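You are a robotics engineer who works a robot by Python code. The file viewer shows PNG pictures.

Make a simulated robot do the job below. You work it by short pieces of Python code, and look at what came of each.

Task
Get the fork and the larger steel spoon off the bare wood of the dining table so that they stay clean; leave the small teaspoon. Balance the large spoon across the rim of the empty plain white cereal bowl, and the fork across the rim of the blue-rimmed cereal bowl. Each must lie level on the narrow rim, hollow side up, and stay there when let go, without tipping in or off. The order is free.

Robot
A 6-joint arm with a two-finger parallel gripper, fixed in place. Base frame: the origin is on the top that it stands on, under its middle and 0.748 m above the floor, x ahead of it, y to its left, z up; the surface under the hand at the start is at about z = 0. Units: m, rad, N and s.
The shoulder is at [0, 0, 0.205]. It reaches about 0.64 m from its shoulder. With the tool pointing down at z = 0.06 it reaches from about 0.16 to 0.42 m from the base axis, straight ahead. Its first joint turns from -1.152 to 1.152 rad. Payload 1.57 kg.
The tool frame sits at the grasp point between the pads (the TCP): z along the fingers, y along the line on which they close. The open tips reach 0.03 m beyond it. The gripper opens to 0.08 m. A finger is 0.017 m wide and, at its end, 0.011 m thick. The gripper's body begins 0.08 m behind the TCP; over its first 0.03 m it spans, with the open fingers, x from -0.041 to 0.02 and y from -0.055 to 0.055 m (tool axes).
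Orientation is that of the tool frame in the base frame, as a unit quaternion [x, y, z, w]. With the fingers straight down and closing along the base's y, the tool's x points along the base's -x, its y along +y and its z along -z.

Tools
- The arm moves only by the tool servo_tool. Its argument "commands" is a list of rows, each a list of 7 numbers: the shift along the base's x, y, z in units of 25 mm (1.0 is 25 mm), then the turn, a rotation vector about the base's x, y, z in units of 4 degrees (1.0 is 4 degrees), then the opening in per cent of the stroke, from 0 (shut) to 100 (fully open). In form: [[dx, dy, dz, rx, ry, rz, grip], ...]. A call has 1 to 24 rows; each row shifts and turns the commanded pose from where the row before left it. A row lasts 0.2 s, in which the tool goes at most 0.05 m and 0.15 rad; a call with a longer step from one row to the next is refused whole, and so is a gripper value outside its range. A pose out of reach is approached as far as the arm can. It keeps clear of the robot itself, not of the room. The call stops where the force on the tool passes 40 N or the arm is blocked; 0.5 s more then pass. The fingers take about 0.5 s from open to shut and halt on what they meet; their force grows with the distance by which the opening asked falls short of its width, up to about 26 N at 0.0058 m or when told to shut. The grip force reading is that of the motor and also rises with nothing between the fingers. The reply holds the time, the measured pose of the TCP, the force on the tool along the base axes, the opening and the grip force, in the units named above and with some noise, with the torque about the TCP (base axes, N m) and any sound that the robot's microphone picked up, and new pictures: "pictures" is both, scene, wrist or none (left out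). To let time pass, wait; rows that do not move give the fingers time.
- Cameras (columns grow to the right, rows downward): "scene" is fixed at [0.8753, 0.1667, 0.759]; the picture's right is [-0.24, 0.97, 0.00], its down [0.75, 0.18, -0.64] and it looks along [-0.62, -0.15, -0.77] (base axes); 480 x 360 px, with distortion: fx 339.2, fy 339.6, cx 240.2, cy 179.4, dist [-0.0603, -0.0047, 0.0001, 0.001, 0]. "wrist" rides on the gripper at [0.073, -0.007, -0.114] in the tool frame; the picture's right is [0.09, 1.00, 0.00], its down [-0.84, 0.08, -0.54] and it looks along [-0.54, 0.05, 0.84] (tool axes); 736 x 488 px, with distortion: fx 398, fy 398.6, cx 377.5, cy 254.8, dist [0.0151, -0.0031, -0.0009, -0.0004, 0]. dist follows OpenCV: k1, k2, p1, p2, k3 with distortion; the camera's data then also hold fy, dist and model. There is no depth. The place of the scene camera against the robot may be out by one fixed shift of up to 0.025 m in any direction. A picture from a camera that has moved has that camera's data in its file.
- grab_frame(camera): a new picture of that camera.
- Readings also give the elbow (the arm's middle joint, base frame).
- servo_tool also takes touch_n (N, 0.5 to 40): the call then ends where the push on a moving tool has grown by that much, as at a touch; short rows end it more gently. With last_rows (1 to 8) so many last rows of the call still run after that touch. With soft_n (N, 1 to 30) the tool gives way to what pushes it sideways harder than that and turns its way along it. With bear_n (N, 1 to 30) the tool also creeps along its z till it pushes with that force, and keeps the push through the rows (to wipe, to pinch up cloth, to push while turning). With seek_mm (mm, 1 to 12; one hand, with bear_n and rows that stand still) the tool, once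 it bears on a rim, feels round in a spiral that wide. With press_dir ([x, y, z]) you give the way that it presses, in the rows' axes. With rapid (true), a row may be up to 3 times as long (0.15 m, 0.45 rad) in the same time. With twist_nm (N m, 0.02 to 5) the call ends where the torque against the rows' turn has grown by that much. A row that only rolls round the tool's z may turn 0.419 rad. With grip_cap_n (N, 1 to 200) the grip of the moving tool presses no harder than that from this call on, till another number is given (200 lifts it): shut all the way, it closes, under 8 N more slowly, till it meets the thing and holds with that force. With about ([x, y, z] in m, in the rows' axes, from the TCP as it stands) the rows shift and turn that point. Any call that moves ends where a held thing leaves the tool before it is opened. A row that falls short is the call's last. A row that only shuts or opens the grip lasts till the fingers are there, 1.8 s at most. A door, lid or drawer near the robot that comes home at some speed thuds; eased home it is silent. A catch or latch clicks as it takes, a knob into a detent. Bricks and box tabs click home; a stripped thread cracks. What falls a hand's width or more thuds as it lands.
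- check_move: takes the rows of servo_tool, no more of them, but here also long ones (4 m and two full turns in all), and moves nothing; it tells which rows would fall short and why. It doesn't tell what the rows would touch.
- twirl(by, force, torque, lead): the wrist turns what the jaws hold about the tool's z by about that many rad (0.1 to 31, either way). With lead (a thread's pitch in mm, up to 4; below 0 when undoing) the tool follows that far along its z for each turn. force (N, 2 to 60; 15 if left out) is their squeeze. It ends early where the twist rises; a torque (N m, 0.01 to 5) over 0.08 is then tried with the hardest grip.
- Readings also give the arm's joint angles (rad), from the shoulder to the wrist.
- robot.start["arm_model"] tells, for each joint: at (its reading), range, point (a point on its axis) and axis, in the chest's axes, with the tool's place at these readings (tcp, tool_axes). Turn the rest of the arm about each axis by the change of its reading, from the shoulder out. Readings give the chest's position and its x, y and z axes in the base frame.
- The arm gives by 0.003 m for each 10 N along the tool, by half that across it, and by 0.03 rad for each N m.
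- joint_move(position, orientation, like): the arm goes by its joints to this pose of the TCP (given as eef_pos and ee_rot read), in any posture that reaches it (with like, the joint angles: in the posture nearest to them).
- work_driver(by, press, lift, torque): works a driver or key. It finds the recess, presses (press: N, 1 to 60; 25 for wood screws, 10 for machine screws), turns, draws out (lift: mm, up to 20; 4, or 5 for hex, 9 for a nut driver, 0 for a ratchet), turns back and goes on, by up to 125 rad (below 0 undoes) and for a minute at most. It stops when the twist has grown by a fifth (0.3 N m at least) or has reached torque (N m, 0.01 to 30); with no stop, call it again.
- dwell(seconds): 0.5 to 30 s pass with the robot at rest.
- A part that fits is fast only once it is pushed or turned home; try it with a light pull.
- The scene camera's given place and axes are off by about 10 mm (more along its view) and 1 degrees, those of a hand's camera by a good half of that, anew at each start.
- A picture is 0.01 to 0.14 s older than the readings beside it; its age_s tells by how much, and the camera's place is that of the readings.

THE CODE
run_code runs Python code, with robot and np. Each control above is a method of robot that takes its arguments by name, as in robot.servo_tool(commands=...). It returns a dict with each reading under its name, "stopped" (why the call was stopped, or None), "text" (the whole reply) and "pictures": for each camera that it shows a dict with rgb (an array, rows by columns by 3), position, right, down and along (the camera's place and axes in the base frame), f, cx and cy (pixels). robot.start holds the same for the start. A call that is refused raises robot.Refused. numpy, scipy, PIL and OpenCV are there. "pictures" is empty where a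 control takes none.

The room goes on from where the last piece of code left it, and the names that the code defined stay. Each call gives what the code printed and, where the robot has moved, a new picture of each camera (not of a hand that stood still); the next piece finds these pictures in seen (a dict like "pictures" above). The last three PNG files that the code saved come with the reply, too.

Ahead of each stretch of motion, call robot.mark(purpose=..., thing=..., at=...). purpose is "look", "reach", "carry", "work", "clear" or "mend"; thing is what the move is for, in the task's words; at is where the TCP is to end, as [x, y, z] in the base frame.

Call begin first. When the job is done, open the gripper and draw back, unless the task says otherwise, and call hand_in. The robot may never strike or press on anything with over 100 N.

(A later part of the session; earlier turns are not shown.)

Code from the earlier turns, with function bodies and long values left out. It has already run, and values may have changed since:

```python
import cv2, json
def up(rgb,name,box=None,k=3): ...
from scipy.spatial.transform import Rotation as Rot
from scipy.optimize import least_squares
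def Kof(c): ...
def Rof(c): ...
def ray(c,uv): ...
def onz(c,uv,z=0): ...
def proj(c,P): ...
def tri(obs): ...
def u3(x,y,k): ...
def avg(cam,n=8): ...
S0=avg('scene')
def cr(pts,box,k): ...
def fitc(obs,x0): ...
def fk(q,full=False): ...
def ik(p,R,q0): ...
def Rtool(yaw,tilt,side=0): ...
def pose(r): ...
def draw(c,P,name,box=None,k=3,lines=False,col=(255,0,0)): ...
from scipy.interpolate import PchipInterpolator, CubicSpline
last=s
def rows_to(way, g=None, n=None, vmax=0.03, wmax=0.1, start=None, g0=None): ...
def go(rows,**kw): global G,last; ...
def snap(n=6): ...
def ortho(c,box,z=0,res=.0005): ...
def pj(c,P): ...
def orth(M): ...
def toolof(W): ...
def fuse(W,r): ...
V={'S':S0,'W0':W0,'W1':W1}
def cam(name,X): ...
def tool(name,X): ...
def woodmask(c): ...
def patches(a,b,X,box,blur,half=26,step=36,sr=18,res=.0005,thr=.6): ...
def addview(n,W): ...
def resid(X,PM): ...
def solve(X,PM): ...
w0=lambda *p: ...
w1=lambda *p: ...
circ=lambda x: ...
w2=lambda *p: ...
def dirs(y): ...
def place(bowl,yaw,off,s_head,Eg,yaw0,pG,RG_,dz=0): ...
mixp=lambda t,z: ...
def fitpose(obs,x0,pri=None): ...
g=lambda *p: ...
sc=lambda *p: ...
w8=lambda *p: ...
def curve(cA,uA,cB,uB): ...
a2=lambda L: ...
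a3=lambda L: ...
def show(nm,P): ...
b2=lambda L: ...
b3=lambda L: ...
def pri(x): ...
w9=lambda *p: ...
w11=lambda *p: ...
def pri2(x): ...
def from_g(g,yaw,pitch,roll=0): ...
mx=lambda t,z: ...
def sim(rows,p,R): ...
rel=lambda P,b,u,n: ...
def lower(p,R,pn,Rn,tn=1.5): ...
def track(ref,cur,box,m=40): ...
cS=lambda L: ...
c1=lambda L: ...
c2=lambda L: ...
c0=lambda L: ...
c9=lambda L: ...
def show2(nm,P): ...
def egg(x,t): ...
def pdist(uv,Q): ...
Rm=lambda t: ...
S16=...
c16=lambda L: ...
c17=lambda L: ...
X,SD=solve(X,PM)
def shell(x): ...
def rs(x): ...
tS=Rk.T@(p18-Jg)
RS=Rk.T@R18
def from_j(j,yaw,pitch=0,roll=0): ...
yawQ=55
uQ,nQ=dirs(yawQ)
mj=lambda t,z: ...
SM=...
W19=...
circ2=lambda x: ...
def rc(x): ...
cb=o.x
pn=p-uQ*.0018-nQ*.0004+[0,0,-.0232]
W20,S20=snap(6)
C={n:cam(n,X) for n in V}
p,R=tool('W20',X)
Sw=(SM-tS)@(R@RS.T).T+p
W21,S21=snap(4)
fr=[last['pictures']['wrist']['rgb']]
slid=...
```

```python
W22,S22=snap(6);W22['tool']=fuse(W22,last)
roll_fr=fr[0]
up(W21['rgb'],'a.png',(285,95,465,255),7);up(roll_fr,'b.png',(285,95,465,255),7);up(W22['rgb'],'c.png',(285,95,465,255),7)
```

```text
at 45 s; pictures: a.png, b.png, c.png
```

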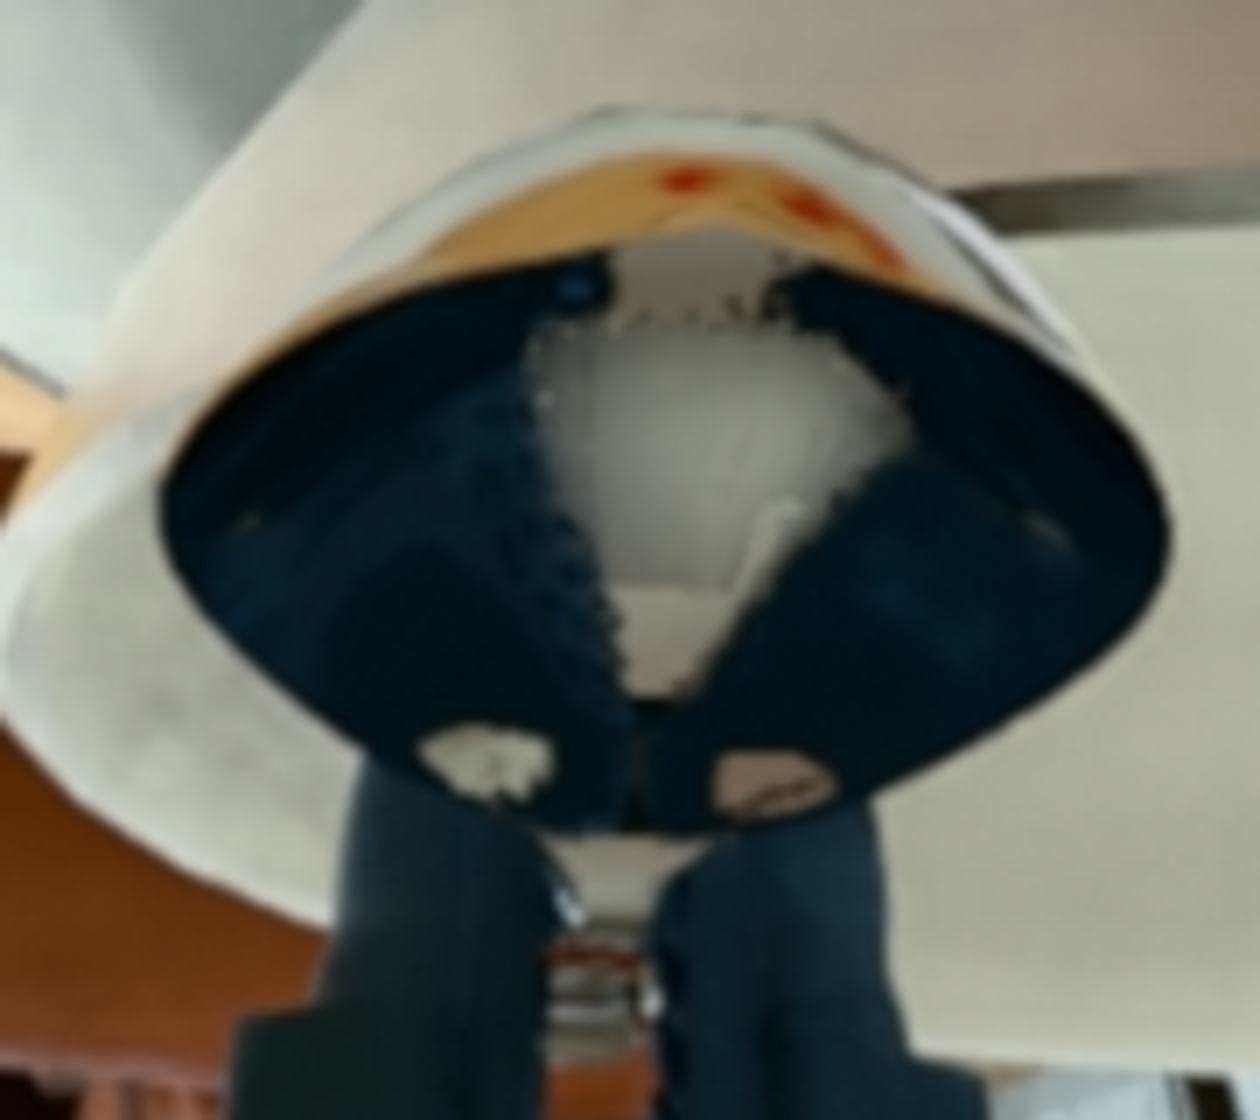

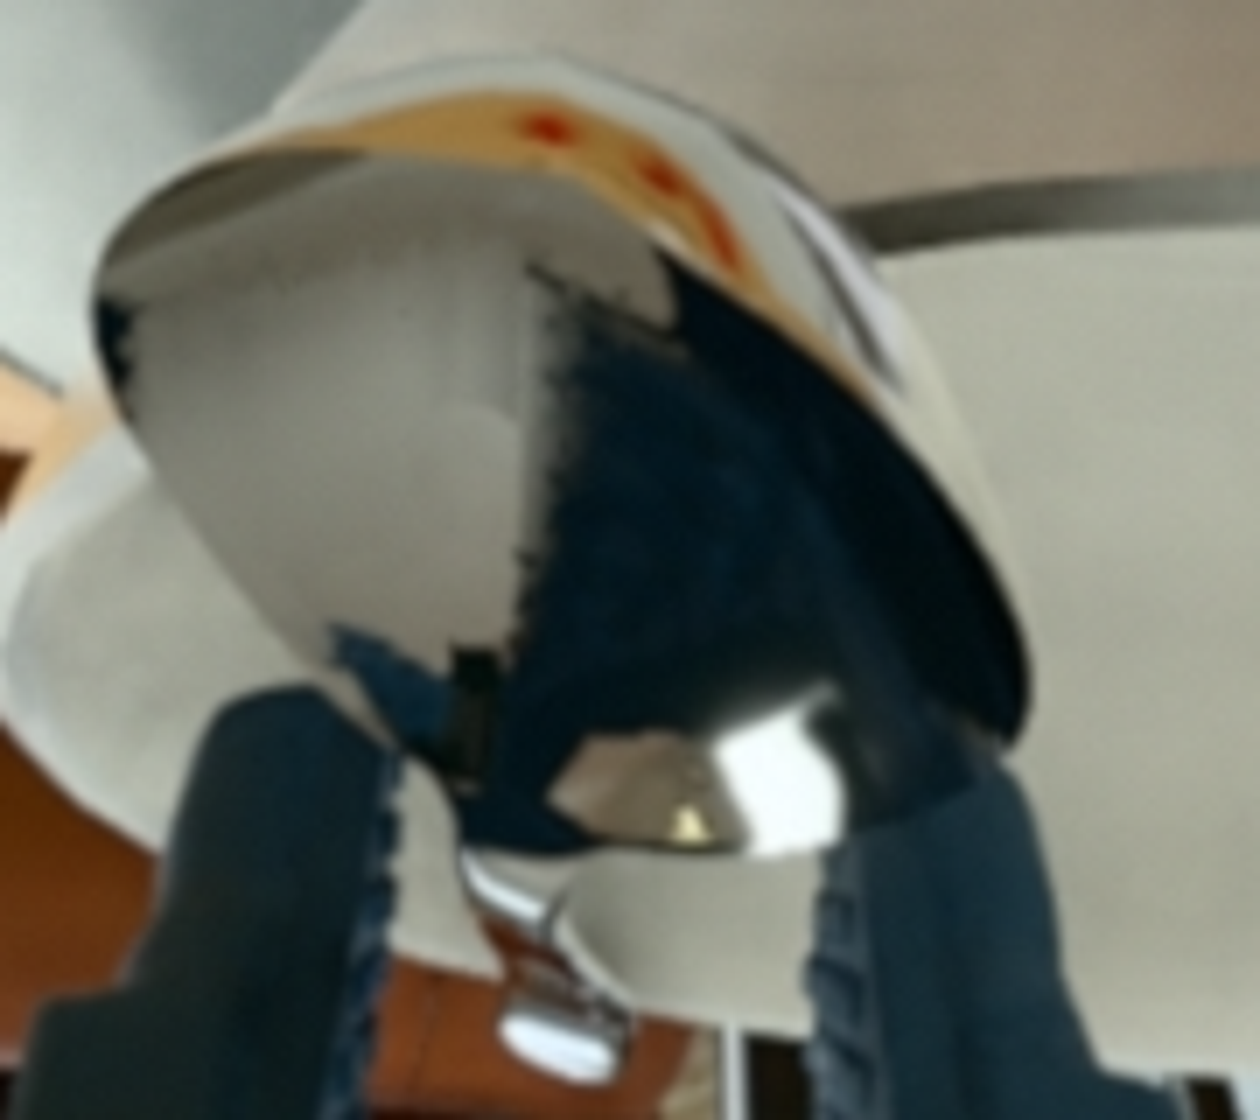

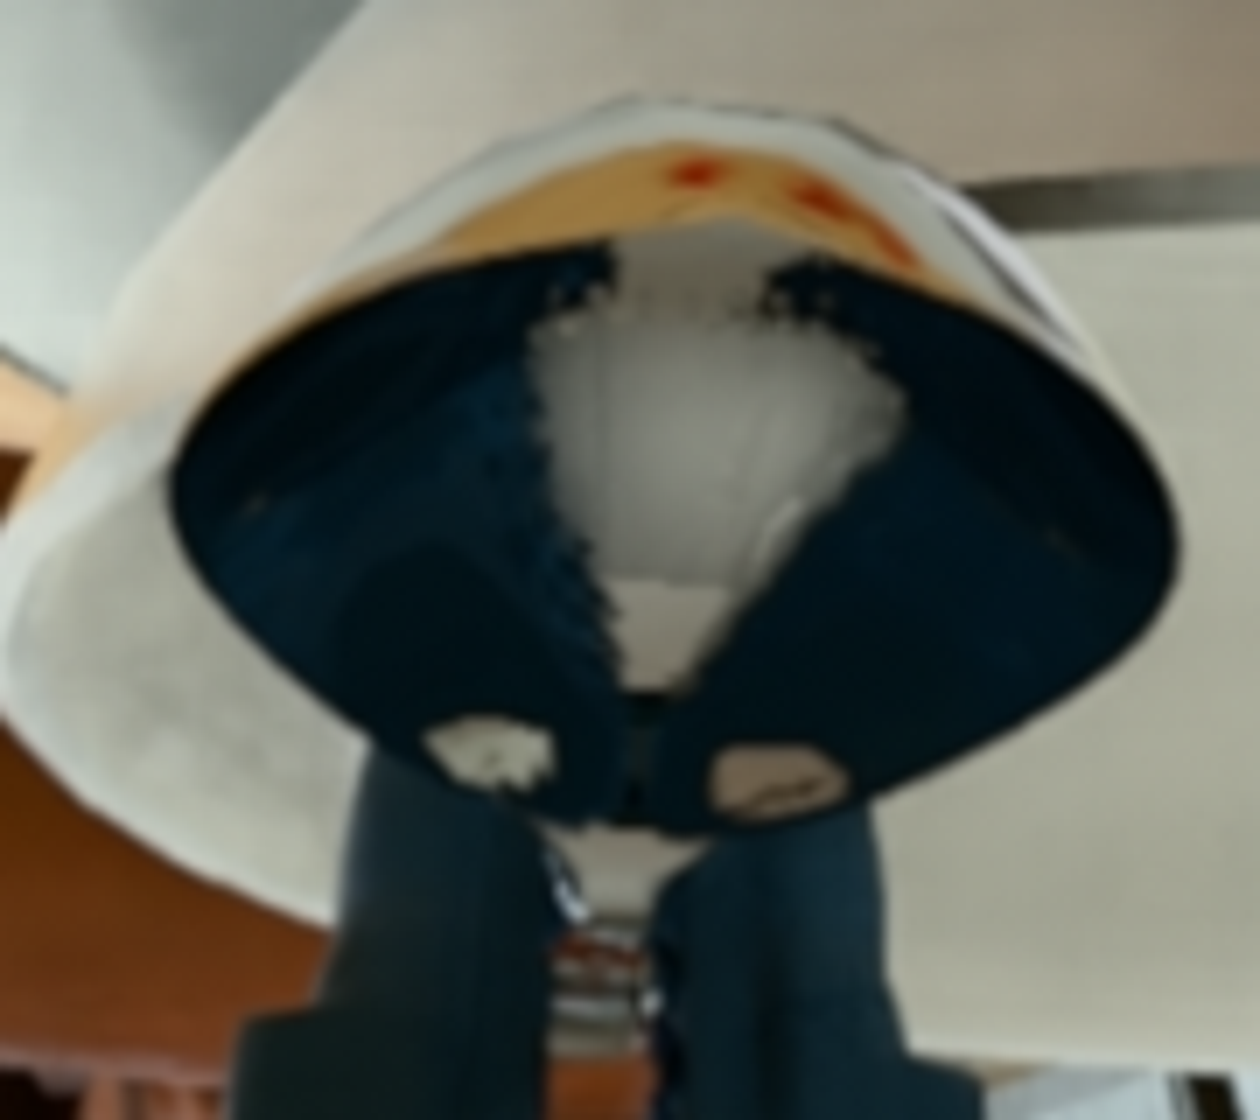

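```python
addview('W21',W21);addview('W22',W22);C={n:cam(n,X) for n in V}
k7=lambda L:cr(L,(285,95),7)
o21=k7([(718,226),(610,252),(520,262),(430,282),(350,314),(280,354),(215,410),(175,462),(160,510),(172,565),(215,625),(280,690),(360,748),(450,792),(540,828),(630,836),(740,834),(870,798),(960,755),(1050,695),(1125,632),(1163,578),(1170,525),(1145,460),(1090,395),(1020,343),(940,302),(860,275),(790,256),(718,226)])
oR=k7([(450,160),(350,150),(260,153),(190,178),(130,222),(97,275),(93,330),(115,400),(160,475),(215,555),(290,640),(620,848),(720,853),(820,850),(1015,742),(1030,685),(1010,605),(960,515),(890,425),(800,345),(720,290),(640,232)])
o22=k7([(612,240),(520,250),(430,271),(350,300),(280,340),(215,395),(175,460),(170,505),(195,575),(260,655),(355,735),(870,801),(960,762),(1060,700),(1135,635),(1180,560),(1160,475),(1100,398),(1020,336),(940,295),(860,266)])
p21,R21=tool('W21',X);Rk21=R21@RS.T;j21=p21-Rk21@tS
c=C['W21'];oc=Rk21.T@(c['position']-j21);dl=ray(c,o21)@Rk21
t=(.0136+.03*oc[1]-oc[2])/(dl[:,2]-.03*dl[:,1]);OUT=oc+dl*t[:,None];print(np.round(OUT*1000,1).T)
OUTs=PchipInterpolator(np.arange(len(OUT)),OUT)(np.linspace(0,len(OUT)-1,200))
de=(ray(c,k7([(580,1050)]))@Rk21)[0];END=oc+de*(.127-oc[0])/de[0];print(END)
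def fitroll(ouv,tipuv,enduv,x0):
    cc=np.array([-.03,OUT[:,1].mean(),.0136])
    T=lambda x,P:Rot.from_euler('ZYX',x[3:],degrees=True).apply(P-cc)+cc+x[:3]
    W=lambda P:P@Rk21.T+j21
    o=least_squares(lambda x:np.r_[pdist(ouv,pj(c,W(T(x,OUTs)))),(pj(c,W(T(x,OUT[0])))-tipuv).ravel(),(pj(c,W(T(x,END)))-enduv).ravel()*[.3,1]],x0,x_scale=[.001]*3+[1]*3)
    print(o.x*[1000,1000,1000,1,1,1],np.std(o.fun),np.sqrt(np.diag(np.linalg.inv(o.jac.T@o.jac)))*np.std(o.fun)*[1000,1000,1000,1,1,1])
    for nm,P in(('com0',[0,cc[1],.008]),('com15',[.015,cc[1],.008]),('bottom',[-.03,cc[1],0]),('handle',[.11,END[1],0.001])):
        P=np.array(P);print(nm,(T(o.x,P)-P)*1000)
    return o.x,T
xr,TR=fitroll(oR,k7([(555,174)]),k7([(556,1060)]),[0,-.004,0,0,0,22])
x22,_=fitroll(o22,k7([(730,216)]),k7([(582,1050)]),[0,0,0,0,0,2])
```

```text
[[-60.6 -58.2 -56.9 -54.9 -52.  -48.4 -43.3 -38.2 -33.3 -27.4 -20.7 -12.7  -5.1   0.7   5.5   5.1   2.3  -6.6 -14.8 -24.2 -32.5 -38.4 -43.3 -48.4
  -52.7 -55.7 -57.7 -58.7 -59.4 -60.6]
 [ -0.1  -3.1  -5.7  -8.3 -10.9 -13.3 -15.8 -17.7 -18.8 -18.9 -17.8 -15.6 -12.3  -8.   -3.4   1.3   6.7  12.1  15.   17.1  18.3  18.3  17.3  15.1
   12.3   9.5   6.7   4.2   2.1  -0.1]
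 [ 13.6  13.5  13.4  13.3  13.3  13.2  13.1  13.1  13.   13.   13.1  13.1  13.2  13.4  13.5  13.6  13.8  14.   14.   14.1  14.1  14.1  14.1  14.1
   14.   13.9  13.8  13.7  13.7  13.6]]
[0.127  0.0029 0.0019]
[-3.0302 -4.0983  0.1906  0.6708  0.2926 19.4874] 0.6514906217171331 [0.3505 0.0618 0.1596 0.2311 0.1251 0.2719]
com0 [-3.0815 -1.8794  0.3583]
com15 [-3.0827 -1.7038  0.2817]
bottom [-3.1488  0.4375  0.9699]
handle [-3.1832  1.5481  1.3315]
[-0.4457  0.2003 -0.085  -0.19   -0.0378  1.5891] 0.167520613773038 [0.085  0.0163 0.0372 0.0661 0.0338 0.0723]
com0 [-0.4416  0.2561 -0.063 ]
com15 [-0.4417  0.2063 -0.0531]
bottom [-0.4355  0.5774 -0.0797]
handle [-0.4258  0.0841  0.1065]
at 45 s; pictures: none, as the robot has not moved
```

```python
def outline(sh):
    P=OUT.copy()
    for _ in range(12):
        a=(P[:,0]+.029)/.03;z=.0136+sh[0]*a+sh[1]*(a*a-1)+sh[2]*P[:,1]
        P=oc+dl*((z-oc[2])/dl[:,2])[:,None]
    return P
cc=np.array([-.03,0,.0136]);Tx=lambda x,P:Rot.from_euler('ZYX',x[3:6],degrees=True).apply(P-cc)+cc+x[:3];Wd=lambda P:P@Rk21.T+j21
for wa in(0,1):
    def f(x):
        P=outline(x[6:]);Ps=PchipInterpolator(np.arange(len(P)),P)(np.linspace(0,len(P)-1,200))
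        return np.r_[pdist(oR,pj(c,Wd(Tx(x,Ps)))),(pj(c,Wd(Tx(x,P[0])))-k7([(555,174)])).ravel(),(pj(c,Wd(Tx(x,END)))-k7([(556,1060)])).ravel()*[.3,1],wa*(x[0]+.0004)/.0001,(x[8]-.03)/.02]
    o=least_squares(f,np.r_[xr,0,0,.03],x_scale=[.001]*3+[1]*3+[.001,.001,.02]);sc_=np.array([1000]*3+[1]*3+[1000,1000,1])
    print(o.x*sc_,np.std(o.fun),np.sqrt(np.diag(np.linalg.inv(o.jac.T@o.jac)))*np.std(o.fun)*sc_)
    for nm,P in(('com0',[0,0,.008]),('bottom',[-.03,0,0]),('handle',[.11,END[1],0.001])):
        P=np.array(P);print(nm,(Tx(o.x,P)-P)*1000)
    print(np.round(outline(o.x[6:])[::2]*1000,1).T)
```

```text
[-2.6481 -4.5784  0.1059 -0.0487  0.2768 19.6299 -0.0481  1.3125  0.0216] 0.42935631092645976 [0.4626 0.1952 0.1807 0.3155 0.0968 0.3683 0.6039 0.3834 0.0082]
com0 [-2.6724 -2.7225  0.2865]
bottom [-2.7061 -0.0095  0.8964]
handle [-2.6964 -0.6354  1.151 ]
[[-61.  -56.7 -51.  -41.  -30.2 -17.7  -4.    4.5   2.3 -11.6 -28.6 -40.3 -51.3 -57.4 -59.5]
 [ -0.1  -5.7 -11.  -16.1 -19.2 -18.2 -12.3  -3.4   6.7  15.5  19.1  18.   12.6   6.8   2.1]
 [ 13.8  13.3  12.8  12.2  11.9  12.1  12.9  13.8  13.8  13.   12.7  12.9  13.3  13.7  13.7]]
[-0.4184 -4.2614 -0.7239 -0.6279 -0.0143 18.9098 -1.3719  0.7895 -0.0074] 0.5816601399496196 [0.0579 0.1895 0.0761 0.3495 0.1005 0.4347 0.6247 0.3495 0.0071]
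com0 [-0.399  -2.7755 -0.4141]
bottom [-0.3669  0.1458  0.0101]
handle [-0.3488 -1.8716  0.9452]
[[-64.3 -60.4 -55.  -45.1 -33.6 -19.2  -2.    9.7   7.9  -8.7 -28.4 -41.6 -53.6 -60.2 -62.7]
 [ -0.3  -5.6 -10.6 -15.6 -18.7 -18.  -12.5  -3.3   7.2  16.   19.2  17.7  12.2   6.4   1.8]
 [ 15.5  15.2  14.7  13.9  13.2  12.6  12.3  12.4  12.3  12.1  12.6  13.4  14.4  15.   15.3]]
at 45 s; pictures: none, as the robot has not moved
```

```python
p,R=tool('W22',X);p=(p+tool('W21',X)[0])/2
KP=np.array([[-.0332,0,0],[.1160,.0026,0]]);Kw=(KP-tS)@(R@RS.T).T+p
o=least_squares(lambda d:np.linalg.norm(Kw[:,:2]+d-cb[:2],axis=1)-cb[3],(nQ*.009-uQ*.002)[:2],x_scale=.001);d=np.r_[o.x,0]
print(d@uQ,d@nQ,rel(Kw+d,cb,uQ,nQ))
Rr=Rot.from_rotvec(-uQ*np.radians(1.8)).as_matrix();m=Kw.mean(0)
pn=m+Rr@(p-m)+d;Rn=Rr@R;dd=(pn-p)/.025;rv=-uQ*1.8/4
fx=[0,.1,.3,.35,.2,.05,0,0,0,0,0,0];dz=np.array([2,1.8,.7,0,-.8,-1.2,-.9,-.7,-.6,-.5,-.5,-.5])/25
rows=[[float(dd[0]*a),float(dd[1]*a),float(b),*map(float,rv*a),0.] for a,b in zip(fx,dz)]
robot.mark(purpose='mend',thing='large spoon',at=[float(v) for v in pn])
go(rows,touch_n=1.5,grip_cap_n=14)
W23,S23=snap(6);W23['tool']=fuse(W23,last);print(W23['tool'][0],pn)
addview('W23',W23);C={n:cam(n,X) for n in V};p,R=tool('W23',X);Kw=(KP-tS)@(R@RS.T).T+p
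print(rel(Kw,cb,uQ,nQ),np.linalg.norm(Kw[:,:2]-cb[:2],axis=1),Rot.from_matrix(R@RS.T).as_euler('ZYX',degrees=True),Rot.from_matrix(Rk21).as_euler('ZYX',degrees=True))
draw(C['W23'],np.r_[Kw,circ(cb)],'a.png',(236,20,736,300),3)
draw({**C['S'],'rgb':S23['rgb']},np.r_[Kw,circ(cb)],'b.png',(280,180,390,290),9)
```

```text
-0.0008388220736507327 0.008389160431672791 [[-0.0741 -0.0372  0.0683]
 [ 0.0751 -0.0353  0.0683]]
{'stopped': "stopped in row 12: the force on the tool changed by as much as was asked; the commanded pose now lies on the row's line, as far along as the tool got", 'time_s': 48.3, 'eef_pos': [0.4106, 0.24, 0.0963], 'ee_rot': [-0.428, 0.807, 0.177, 0.367], 'contact_force': [0.3, 0.1, 1.5], 'torque': [-0.02, 0.0, 0.0], 'opening': 0.006, 'grip_force': 13.6, 'joint angles': [-0.403, 0.782, 0.0, 1.337, 1.012, 0.461, -1.375]}
[0.4114 0.2398 0.0963] [0.4119 0.2404 0.0959]
[[-0.0749 -0.0371  0.0686]
 [ 0.0743 -0.0351  0.0686]] [0.0836 0.0822] [54.7415 -0.0353 -1.7547] [54.7225  0.0132 -0.1509]
at 48 s; pictures: scene, wrist, a.png, b.png
```

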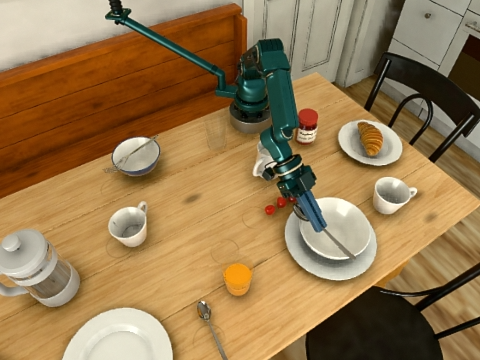

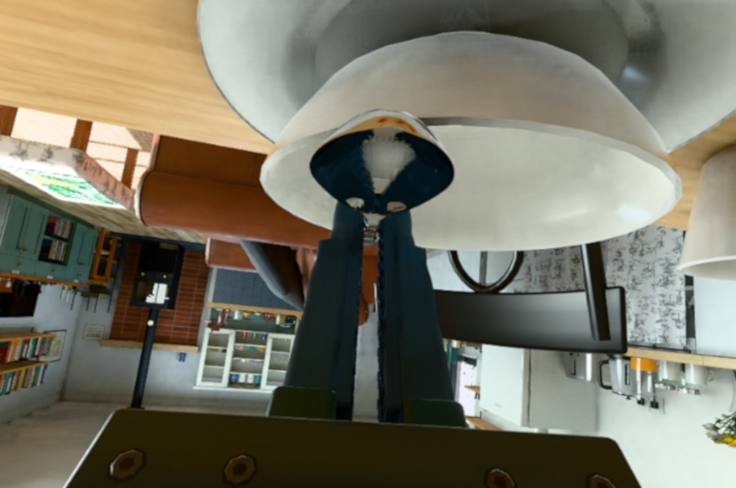

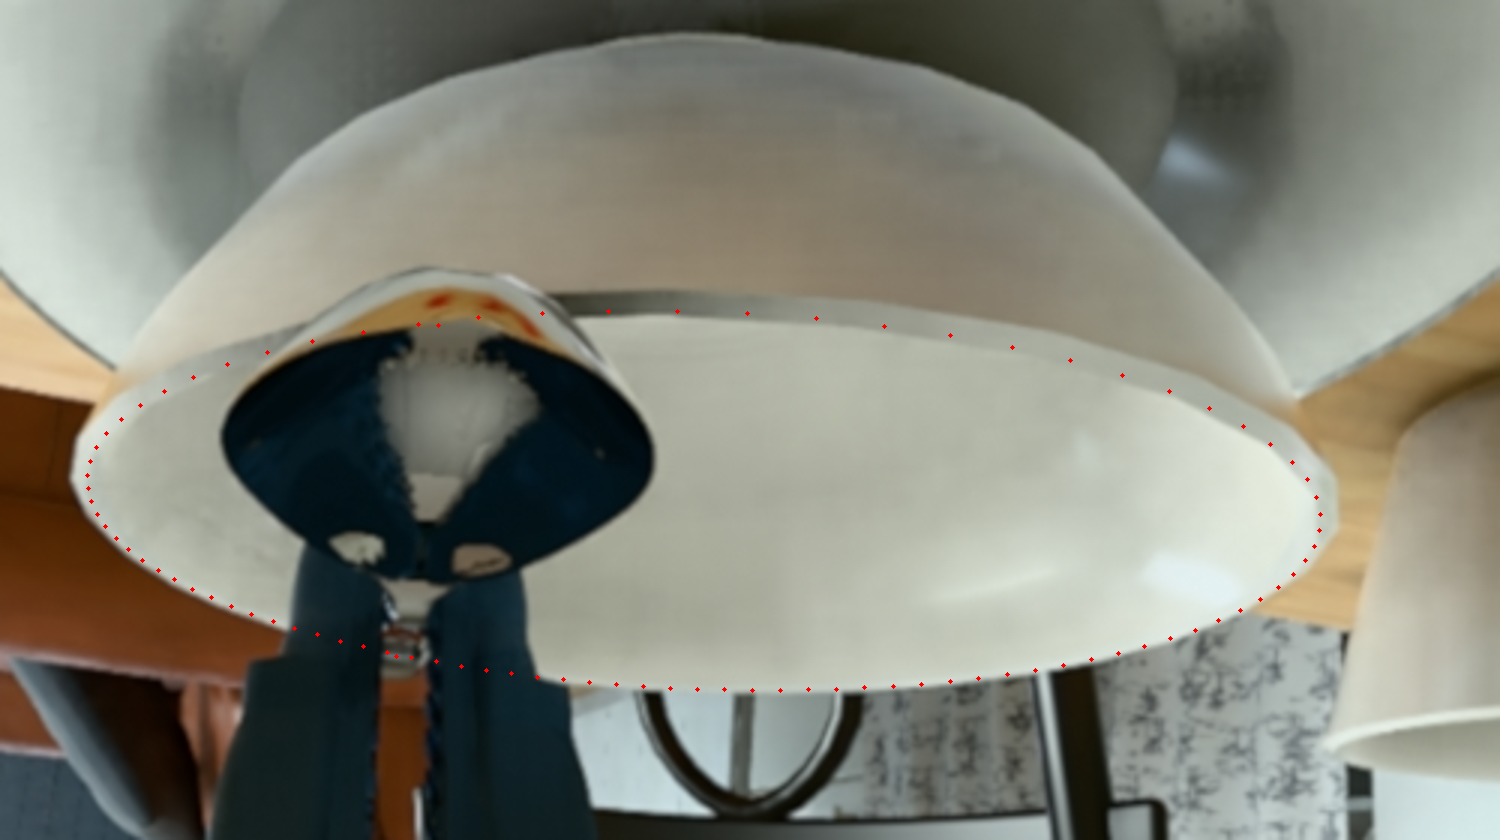

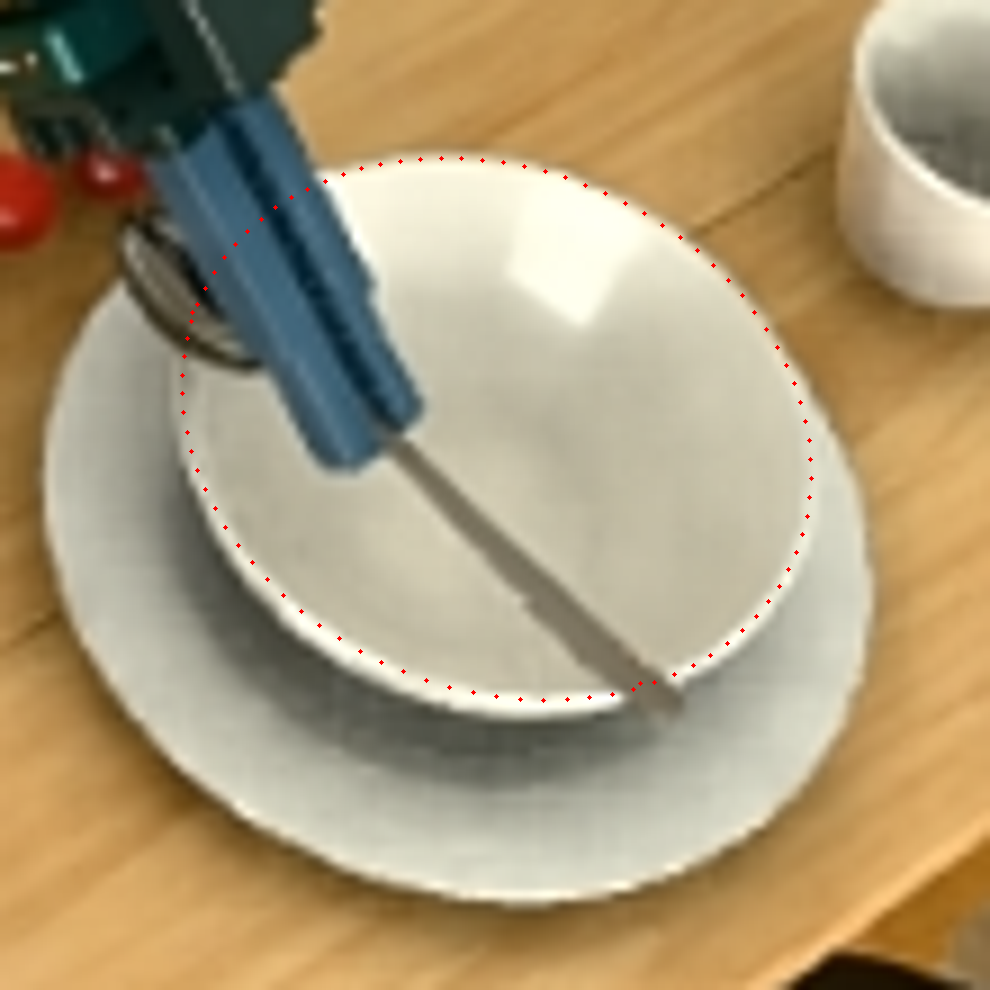

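```python
import time
robot.mark(purpose='clear',thing='large spoon',at=[float(v) for v in W23['tool'][0]])
go([[0,0,.0003/.025,0,0,0,0.],[0,0,0,0,0,0,15.5]],pictures='wrist')
fr=[last['pictures']['wrist']['rgb']]
for i in range(10): fr.append(robot.grab_frame(camera='wrist')['pictures']['wrist']['rgb'])
A=[f[80:260,285:475] for f in [W23['rgb']]+fr]
up(np.vstack([np.hstack(A[i:i+4]) for i in(0,4,8)]),'a.png',k=2.2)
```

```text
{'stopped': None, 'time_s': 49.1, 'eef_pos': [0.4116, 0.2392, 0.0958], 'ee_rot': [-0.427, 0.807, 0.176, 0.367], 'contact_force': [-0.2, -0.2, -0.1], 'torque': [0.0, 0.03, -0.01], 'opening': 0.0121, 'grip_force': 0.0, 'joint angles': [-0.405, 0.78, 0.0, 1.337, 1.009, 0.463, -1.37]}
at 49 s; pictures: scene, wrist, a.png
```

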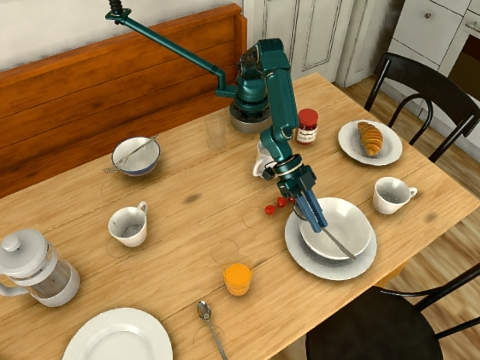

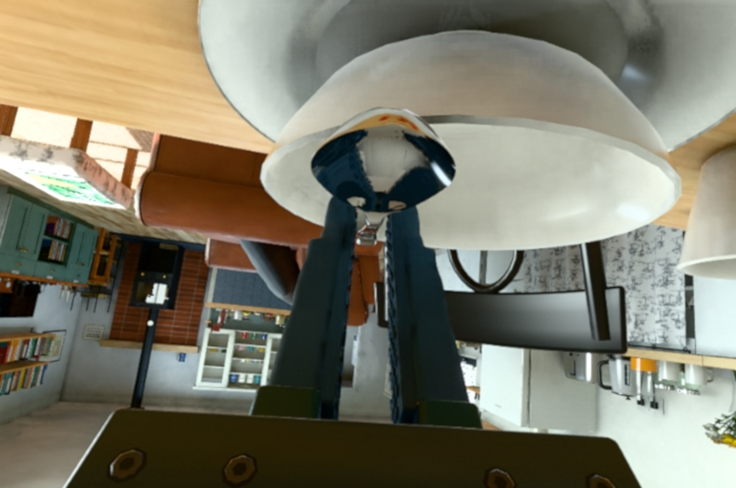

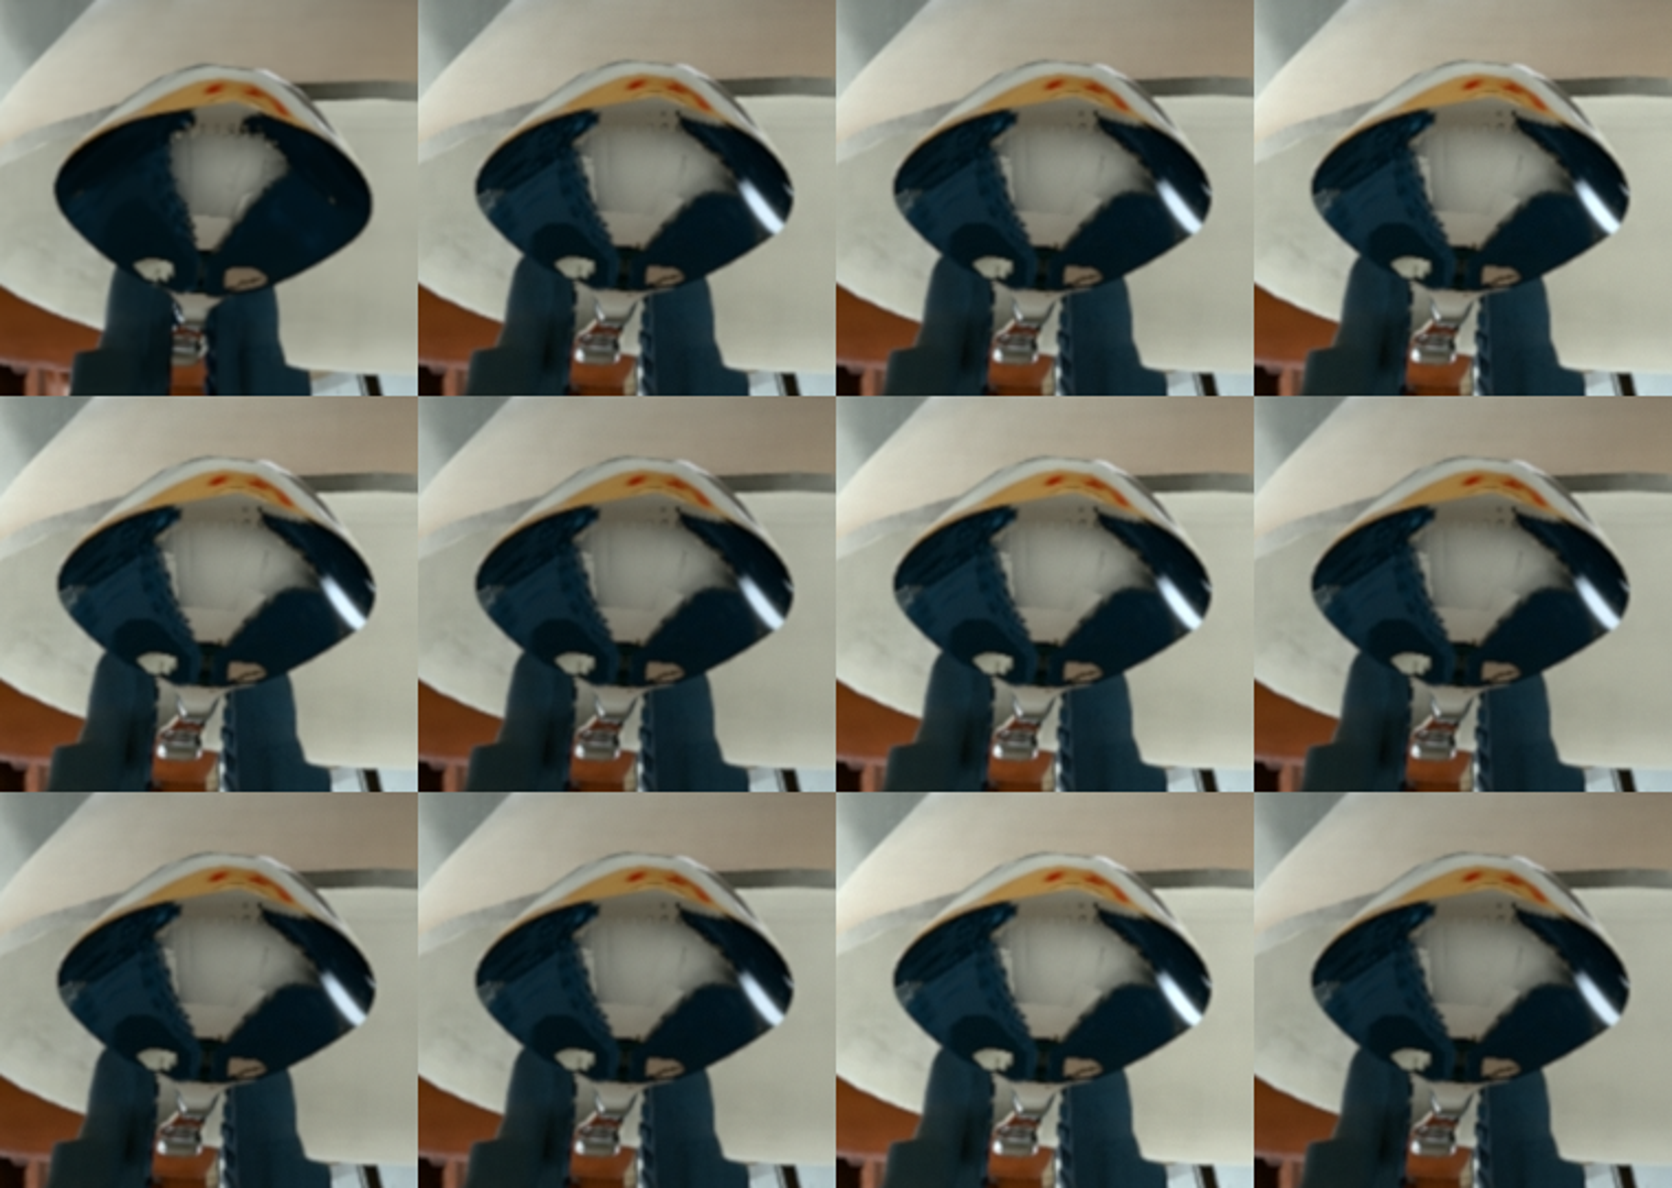

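```python
p,R=W23['tool']
pe=p-uQ*.06+[0,0,.085]
rows=[[0,0,0,0,0,0,30.]]+rows_to([(p+[0,0,.028],R),(pe,Rtool(yawQ,36))],g=85,g0=32,start=(p,R),vmax=.02)
ck=robot.check_move(commands=rows)['text'];print(len(rows),ck)
if 'every row' in ck:
    robot.mark(purpose='clear',thing='large spoon',at=[float(v) for v in pe])
    go(rows)
    W24,S24=snap(6);W24['tool']=fuse(W24,last)
    r=robot.dwell(seconds=3);print(r['text'])
    W25,S25=snap(6)
    print('change over 3 s',np.abs(W25['rgb'].astype(int)-W24['rgb']).max(),np.abs(S25['rgb'].astype(int)-S24['rgb']).max())
    up(np.hstack([w['rgb'][0:200,290:480] for w in(W24,W25)]),'a.png',k=4)
    up(np.hstack([S25['rgb'][105:215,85:195],S25['rgb'][180:290,280:390]]),'b.png',k=7)
    d=np.abs(S25['rgb'].astype(int)-S0['rgb'].astype(int)).max(2)
    up(np.hstack([S25['rgb'],np.repeat(np.clip(d*4,0,255).astype(np.uint8)[...,None],3,2)]),'c.png',k=2)
```

```text
10 every row is in reach
{'stopped': None, 'time_s': 52.1, 'eef_pos': [0.3771, 0.1906, 0.1816], 'ee_rot': [-0.441, 0.842, 0.143, 0.275], 'contact_force': [-0.6, 0.2, 0.0], 'torque': [0.0, -0.03, 0.01], 'opening': 0.0691, 'grip_force': 0.1, 'joint angles': [-0.394, 0.487, 0.0, 1.323, 0.443, 0.831, -0.787]}
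time_s: 55.1
eef_pos: [0.3771, 0.1908, 0.1815]
ee_rot: [-0.441, 0.842, 0.143, 0.275]
contact_force: [0.1, -0.2, 0.3]
mean force: [-0.12, -0.02, -0.04]
torque: [0.03, 0.01, -0.02]
opening: 0.0691
grip_force: 0.1
joint angles: [-0.394, 0.489, 0.0, 1.321, 0.443, 0.831, -0.787]
elbow: [0.1165, 0.0506, 0.3912]
chest position: [0.0007, -0.0006, 0.2052]
chest axes: [[1.0, 0.0, 0.0], [0.0, 1.0, 0.0], [0.0, 0.0, 1.0]]
change over 3 s 106 159
at 55 s; pictures: scene, wrist, a.png, b.png, c.png
```

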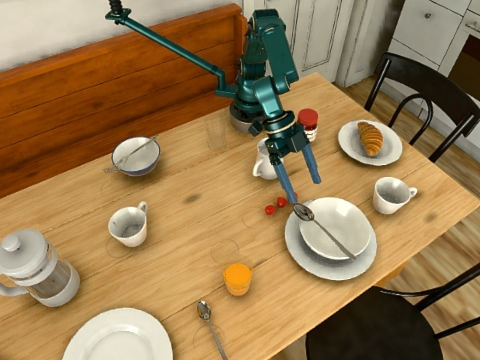

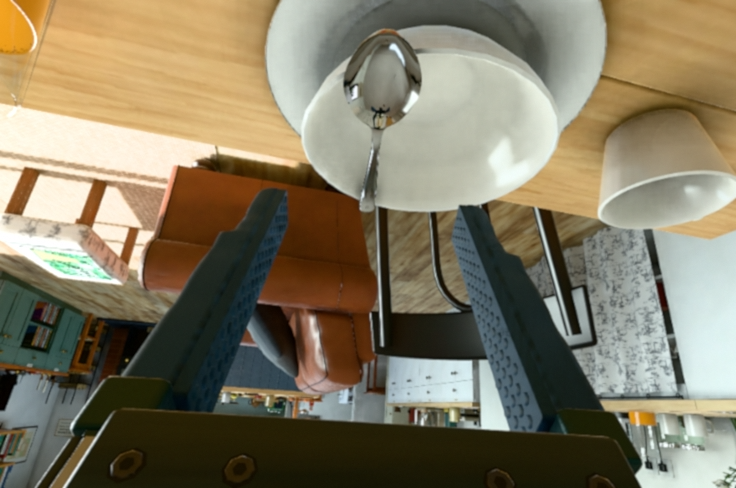

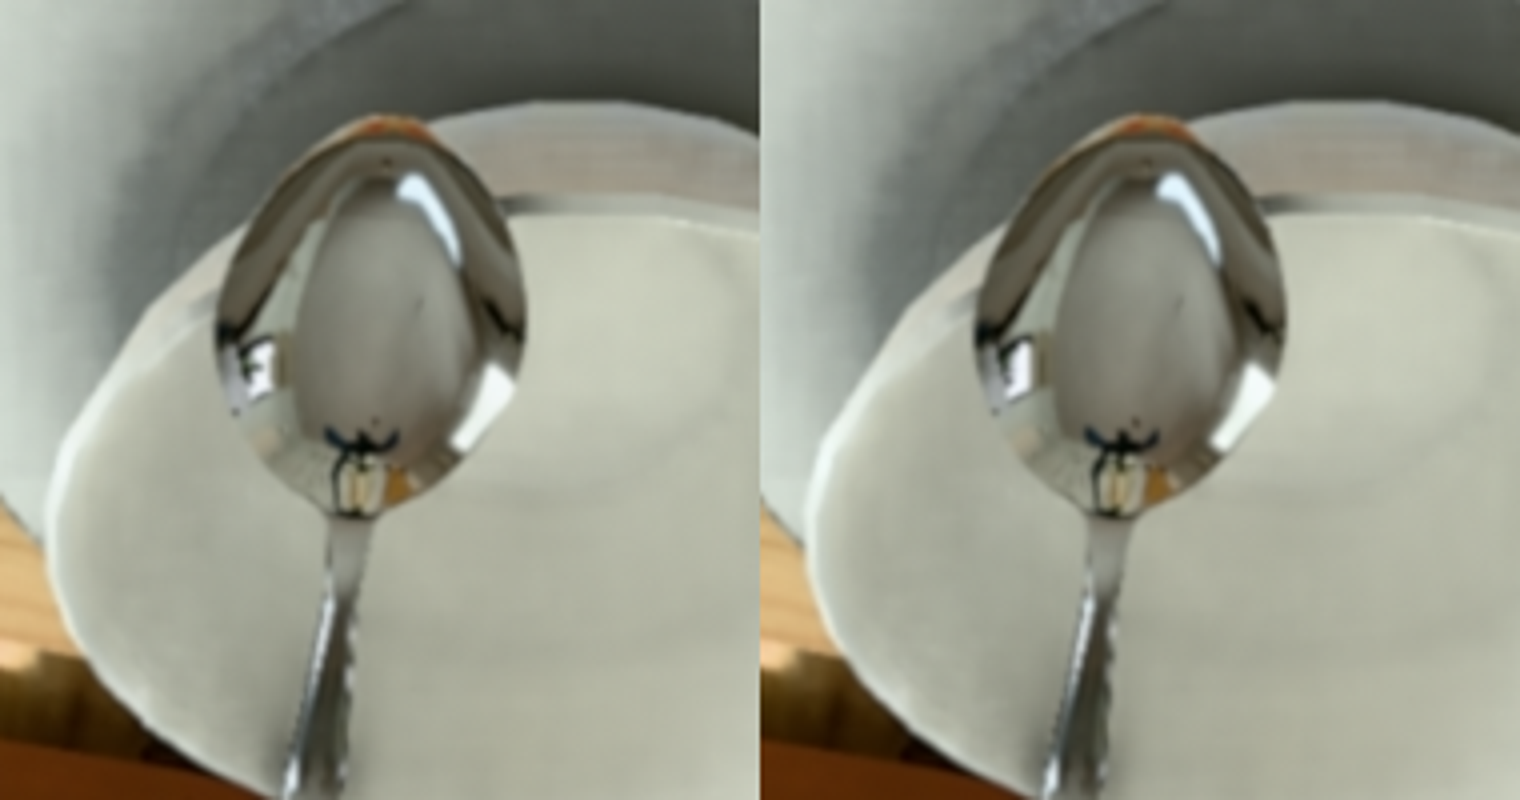

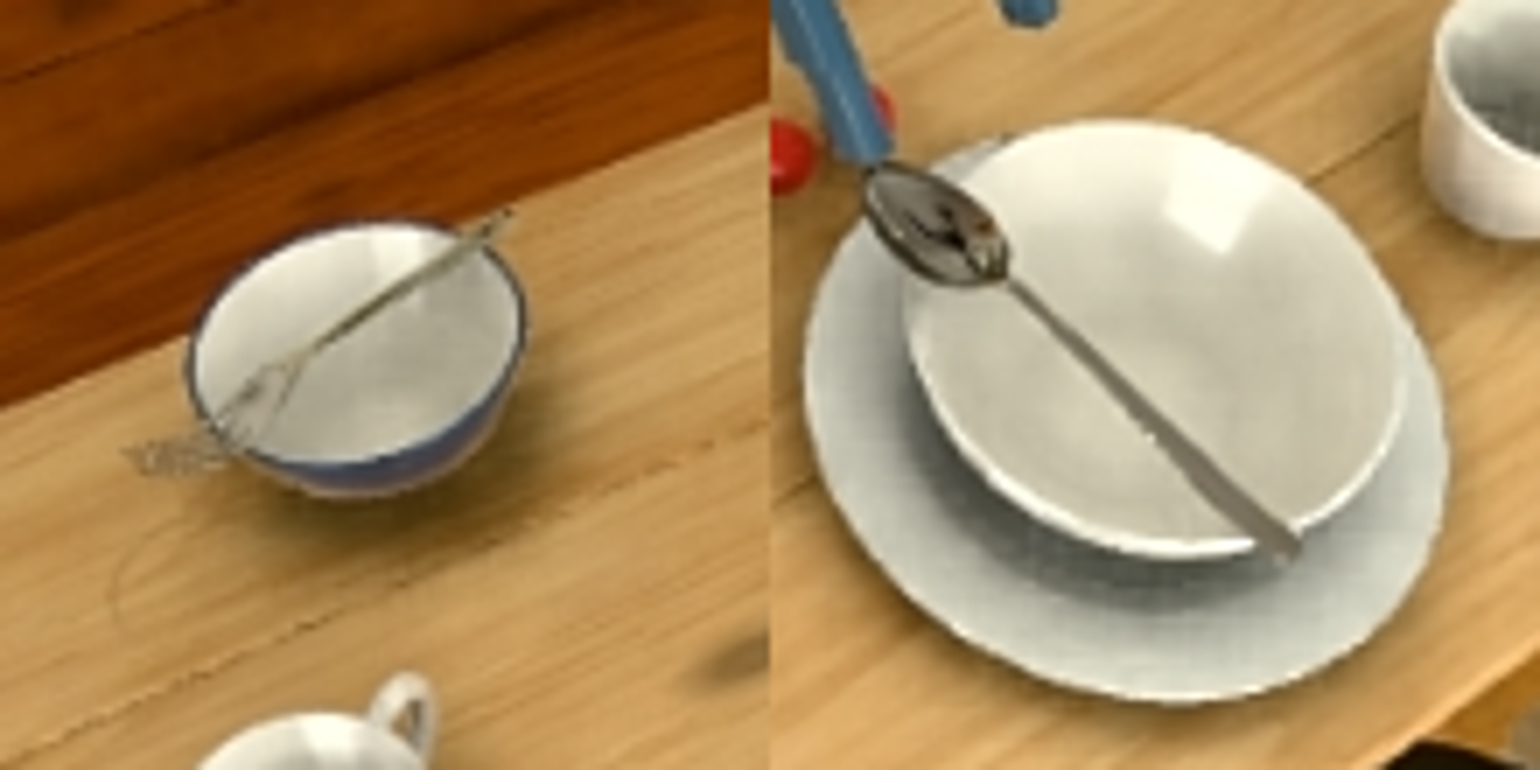

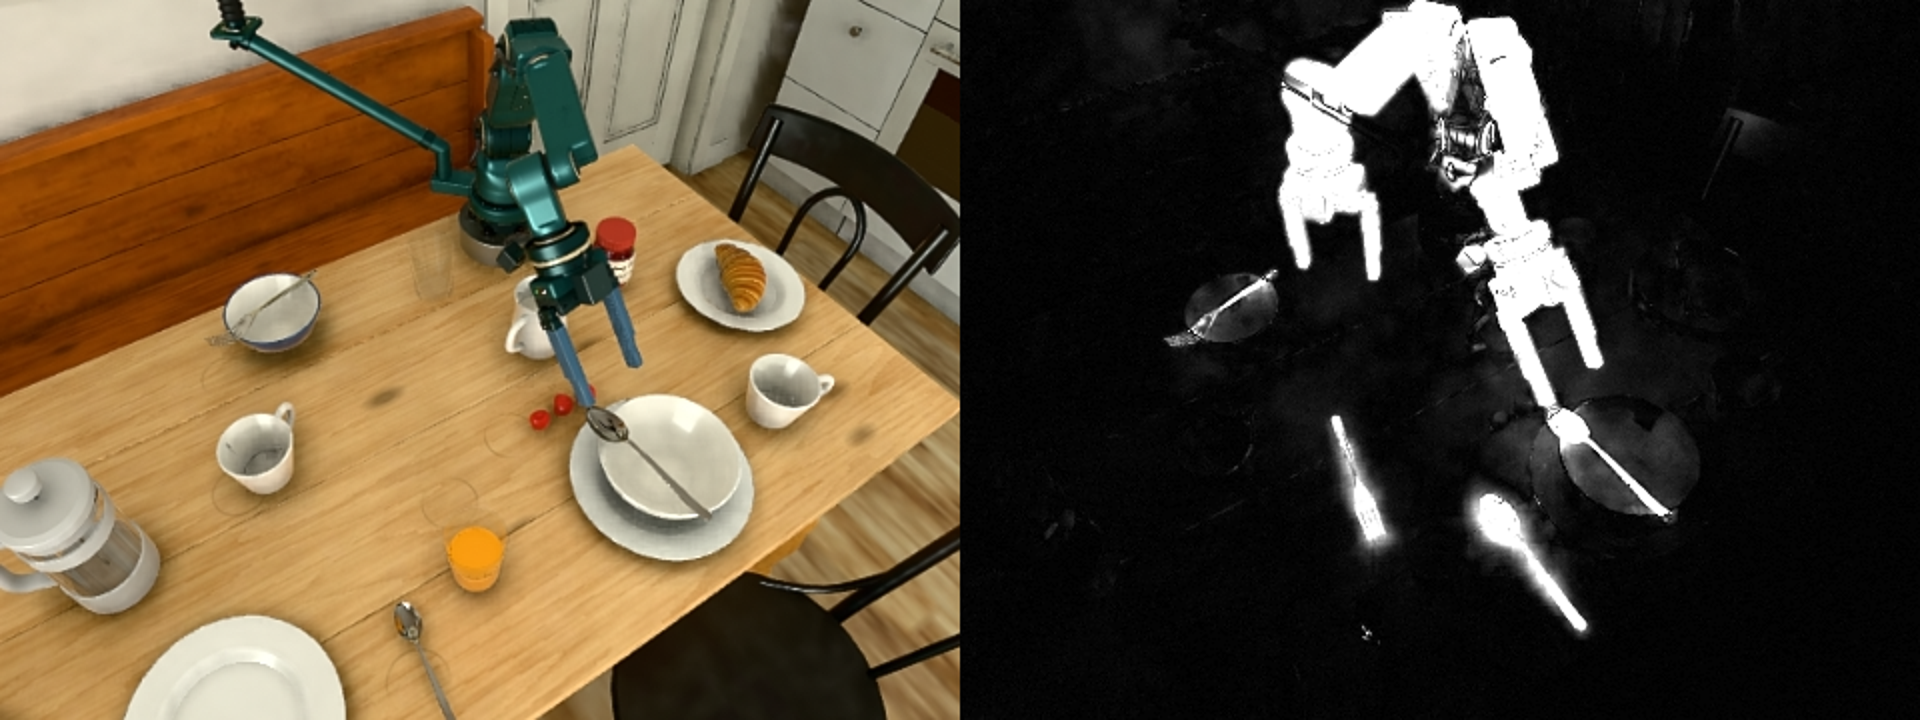

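```python
W25['tool']=fuse(W25,r);addview('W25',W25);C={n:cam(n,X) for n in V}
sw=lambda x,y:cr([(x-770,y)],(280,180),7)
print('spoon junction',tri([(C['W25'],cr([(354,517)],(290,0),4)),(C['S'],sw(1003,277))]),'end',tri([(C['W25'],[(367,211.5)]),(C['S'],sw(1295,560))]),'on the table',X['sj'][2],X['send'][2])
def shift(a,b,box):
    f=lambda im:cv2.cvtColor(im[box[1]:box[3],box[0]:box[2]],cv2.COLOR_RGB2GRAY).astype(np.float32)
    return cv2.findTransformECC(f(a),f(b),np.eye(2,3,dtype=np.float32),cv2.MOTION_TRANSLATION)[1][:,2]
print('spoon px',shift(W24['rgb'],W25['rgb'],(350,45,418,125)),'bowl px',shift(W24['rgb'],W25['rgb'],(460,20,570,150)))
up(np.hstack([k['rgb'][125:185,98:168] for k in(S16,S25)]),'a.png',k=11)
```

```text
spoon junction (array([0.4082, 0.2358, 0.084 ]), [0.0, 0.0]) end (array([0.4829, 0.3401, 0.0701]), [0.001, 0.001]) on the table 0.01471558449811772 0.002485527536863618
spoon px [-0.075  -0.0991] bowl px [ 0.059  -0.1241]
at 55 s; pictures: a.png
```

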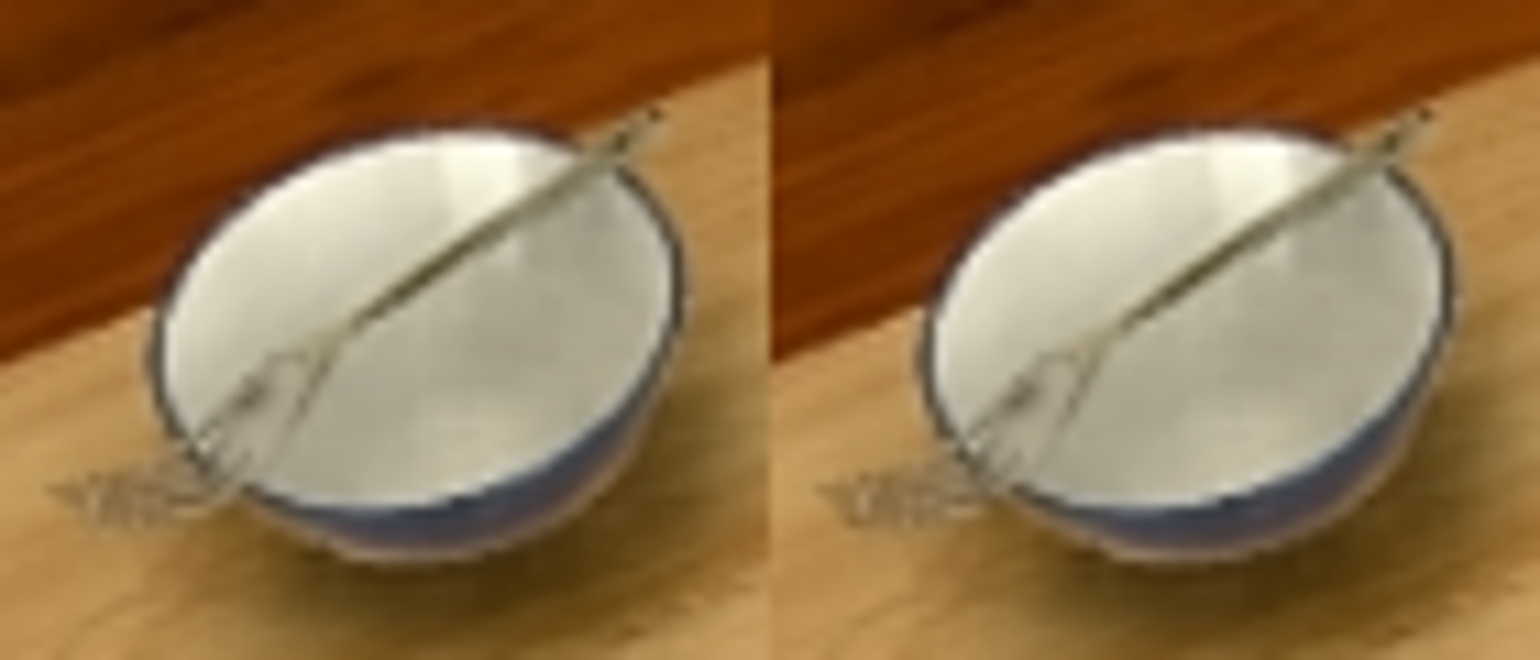

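Request:
hand_in()

```text
Handed in.
```

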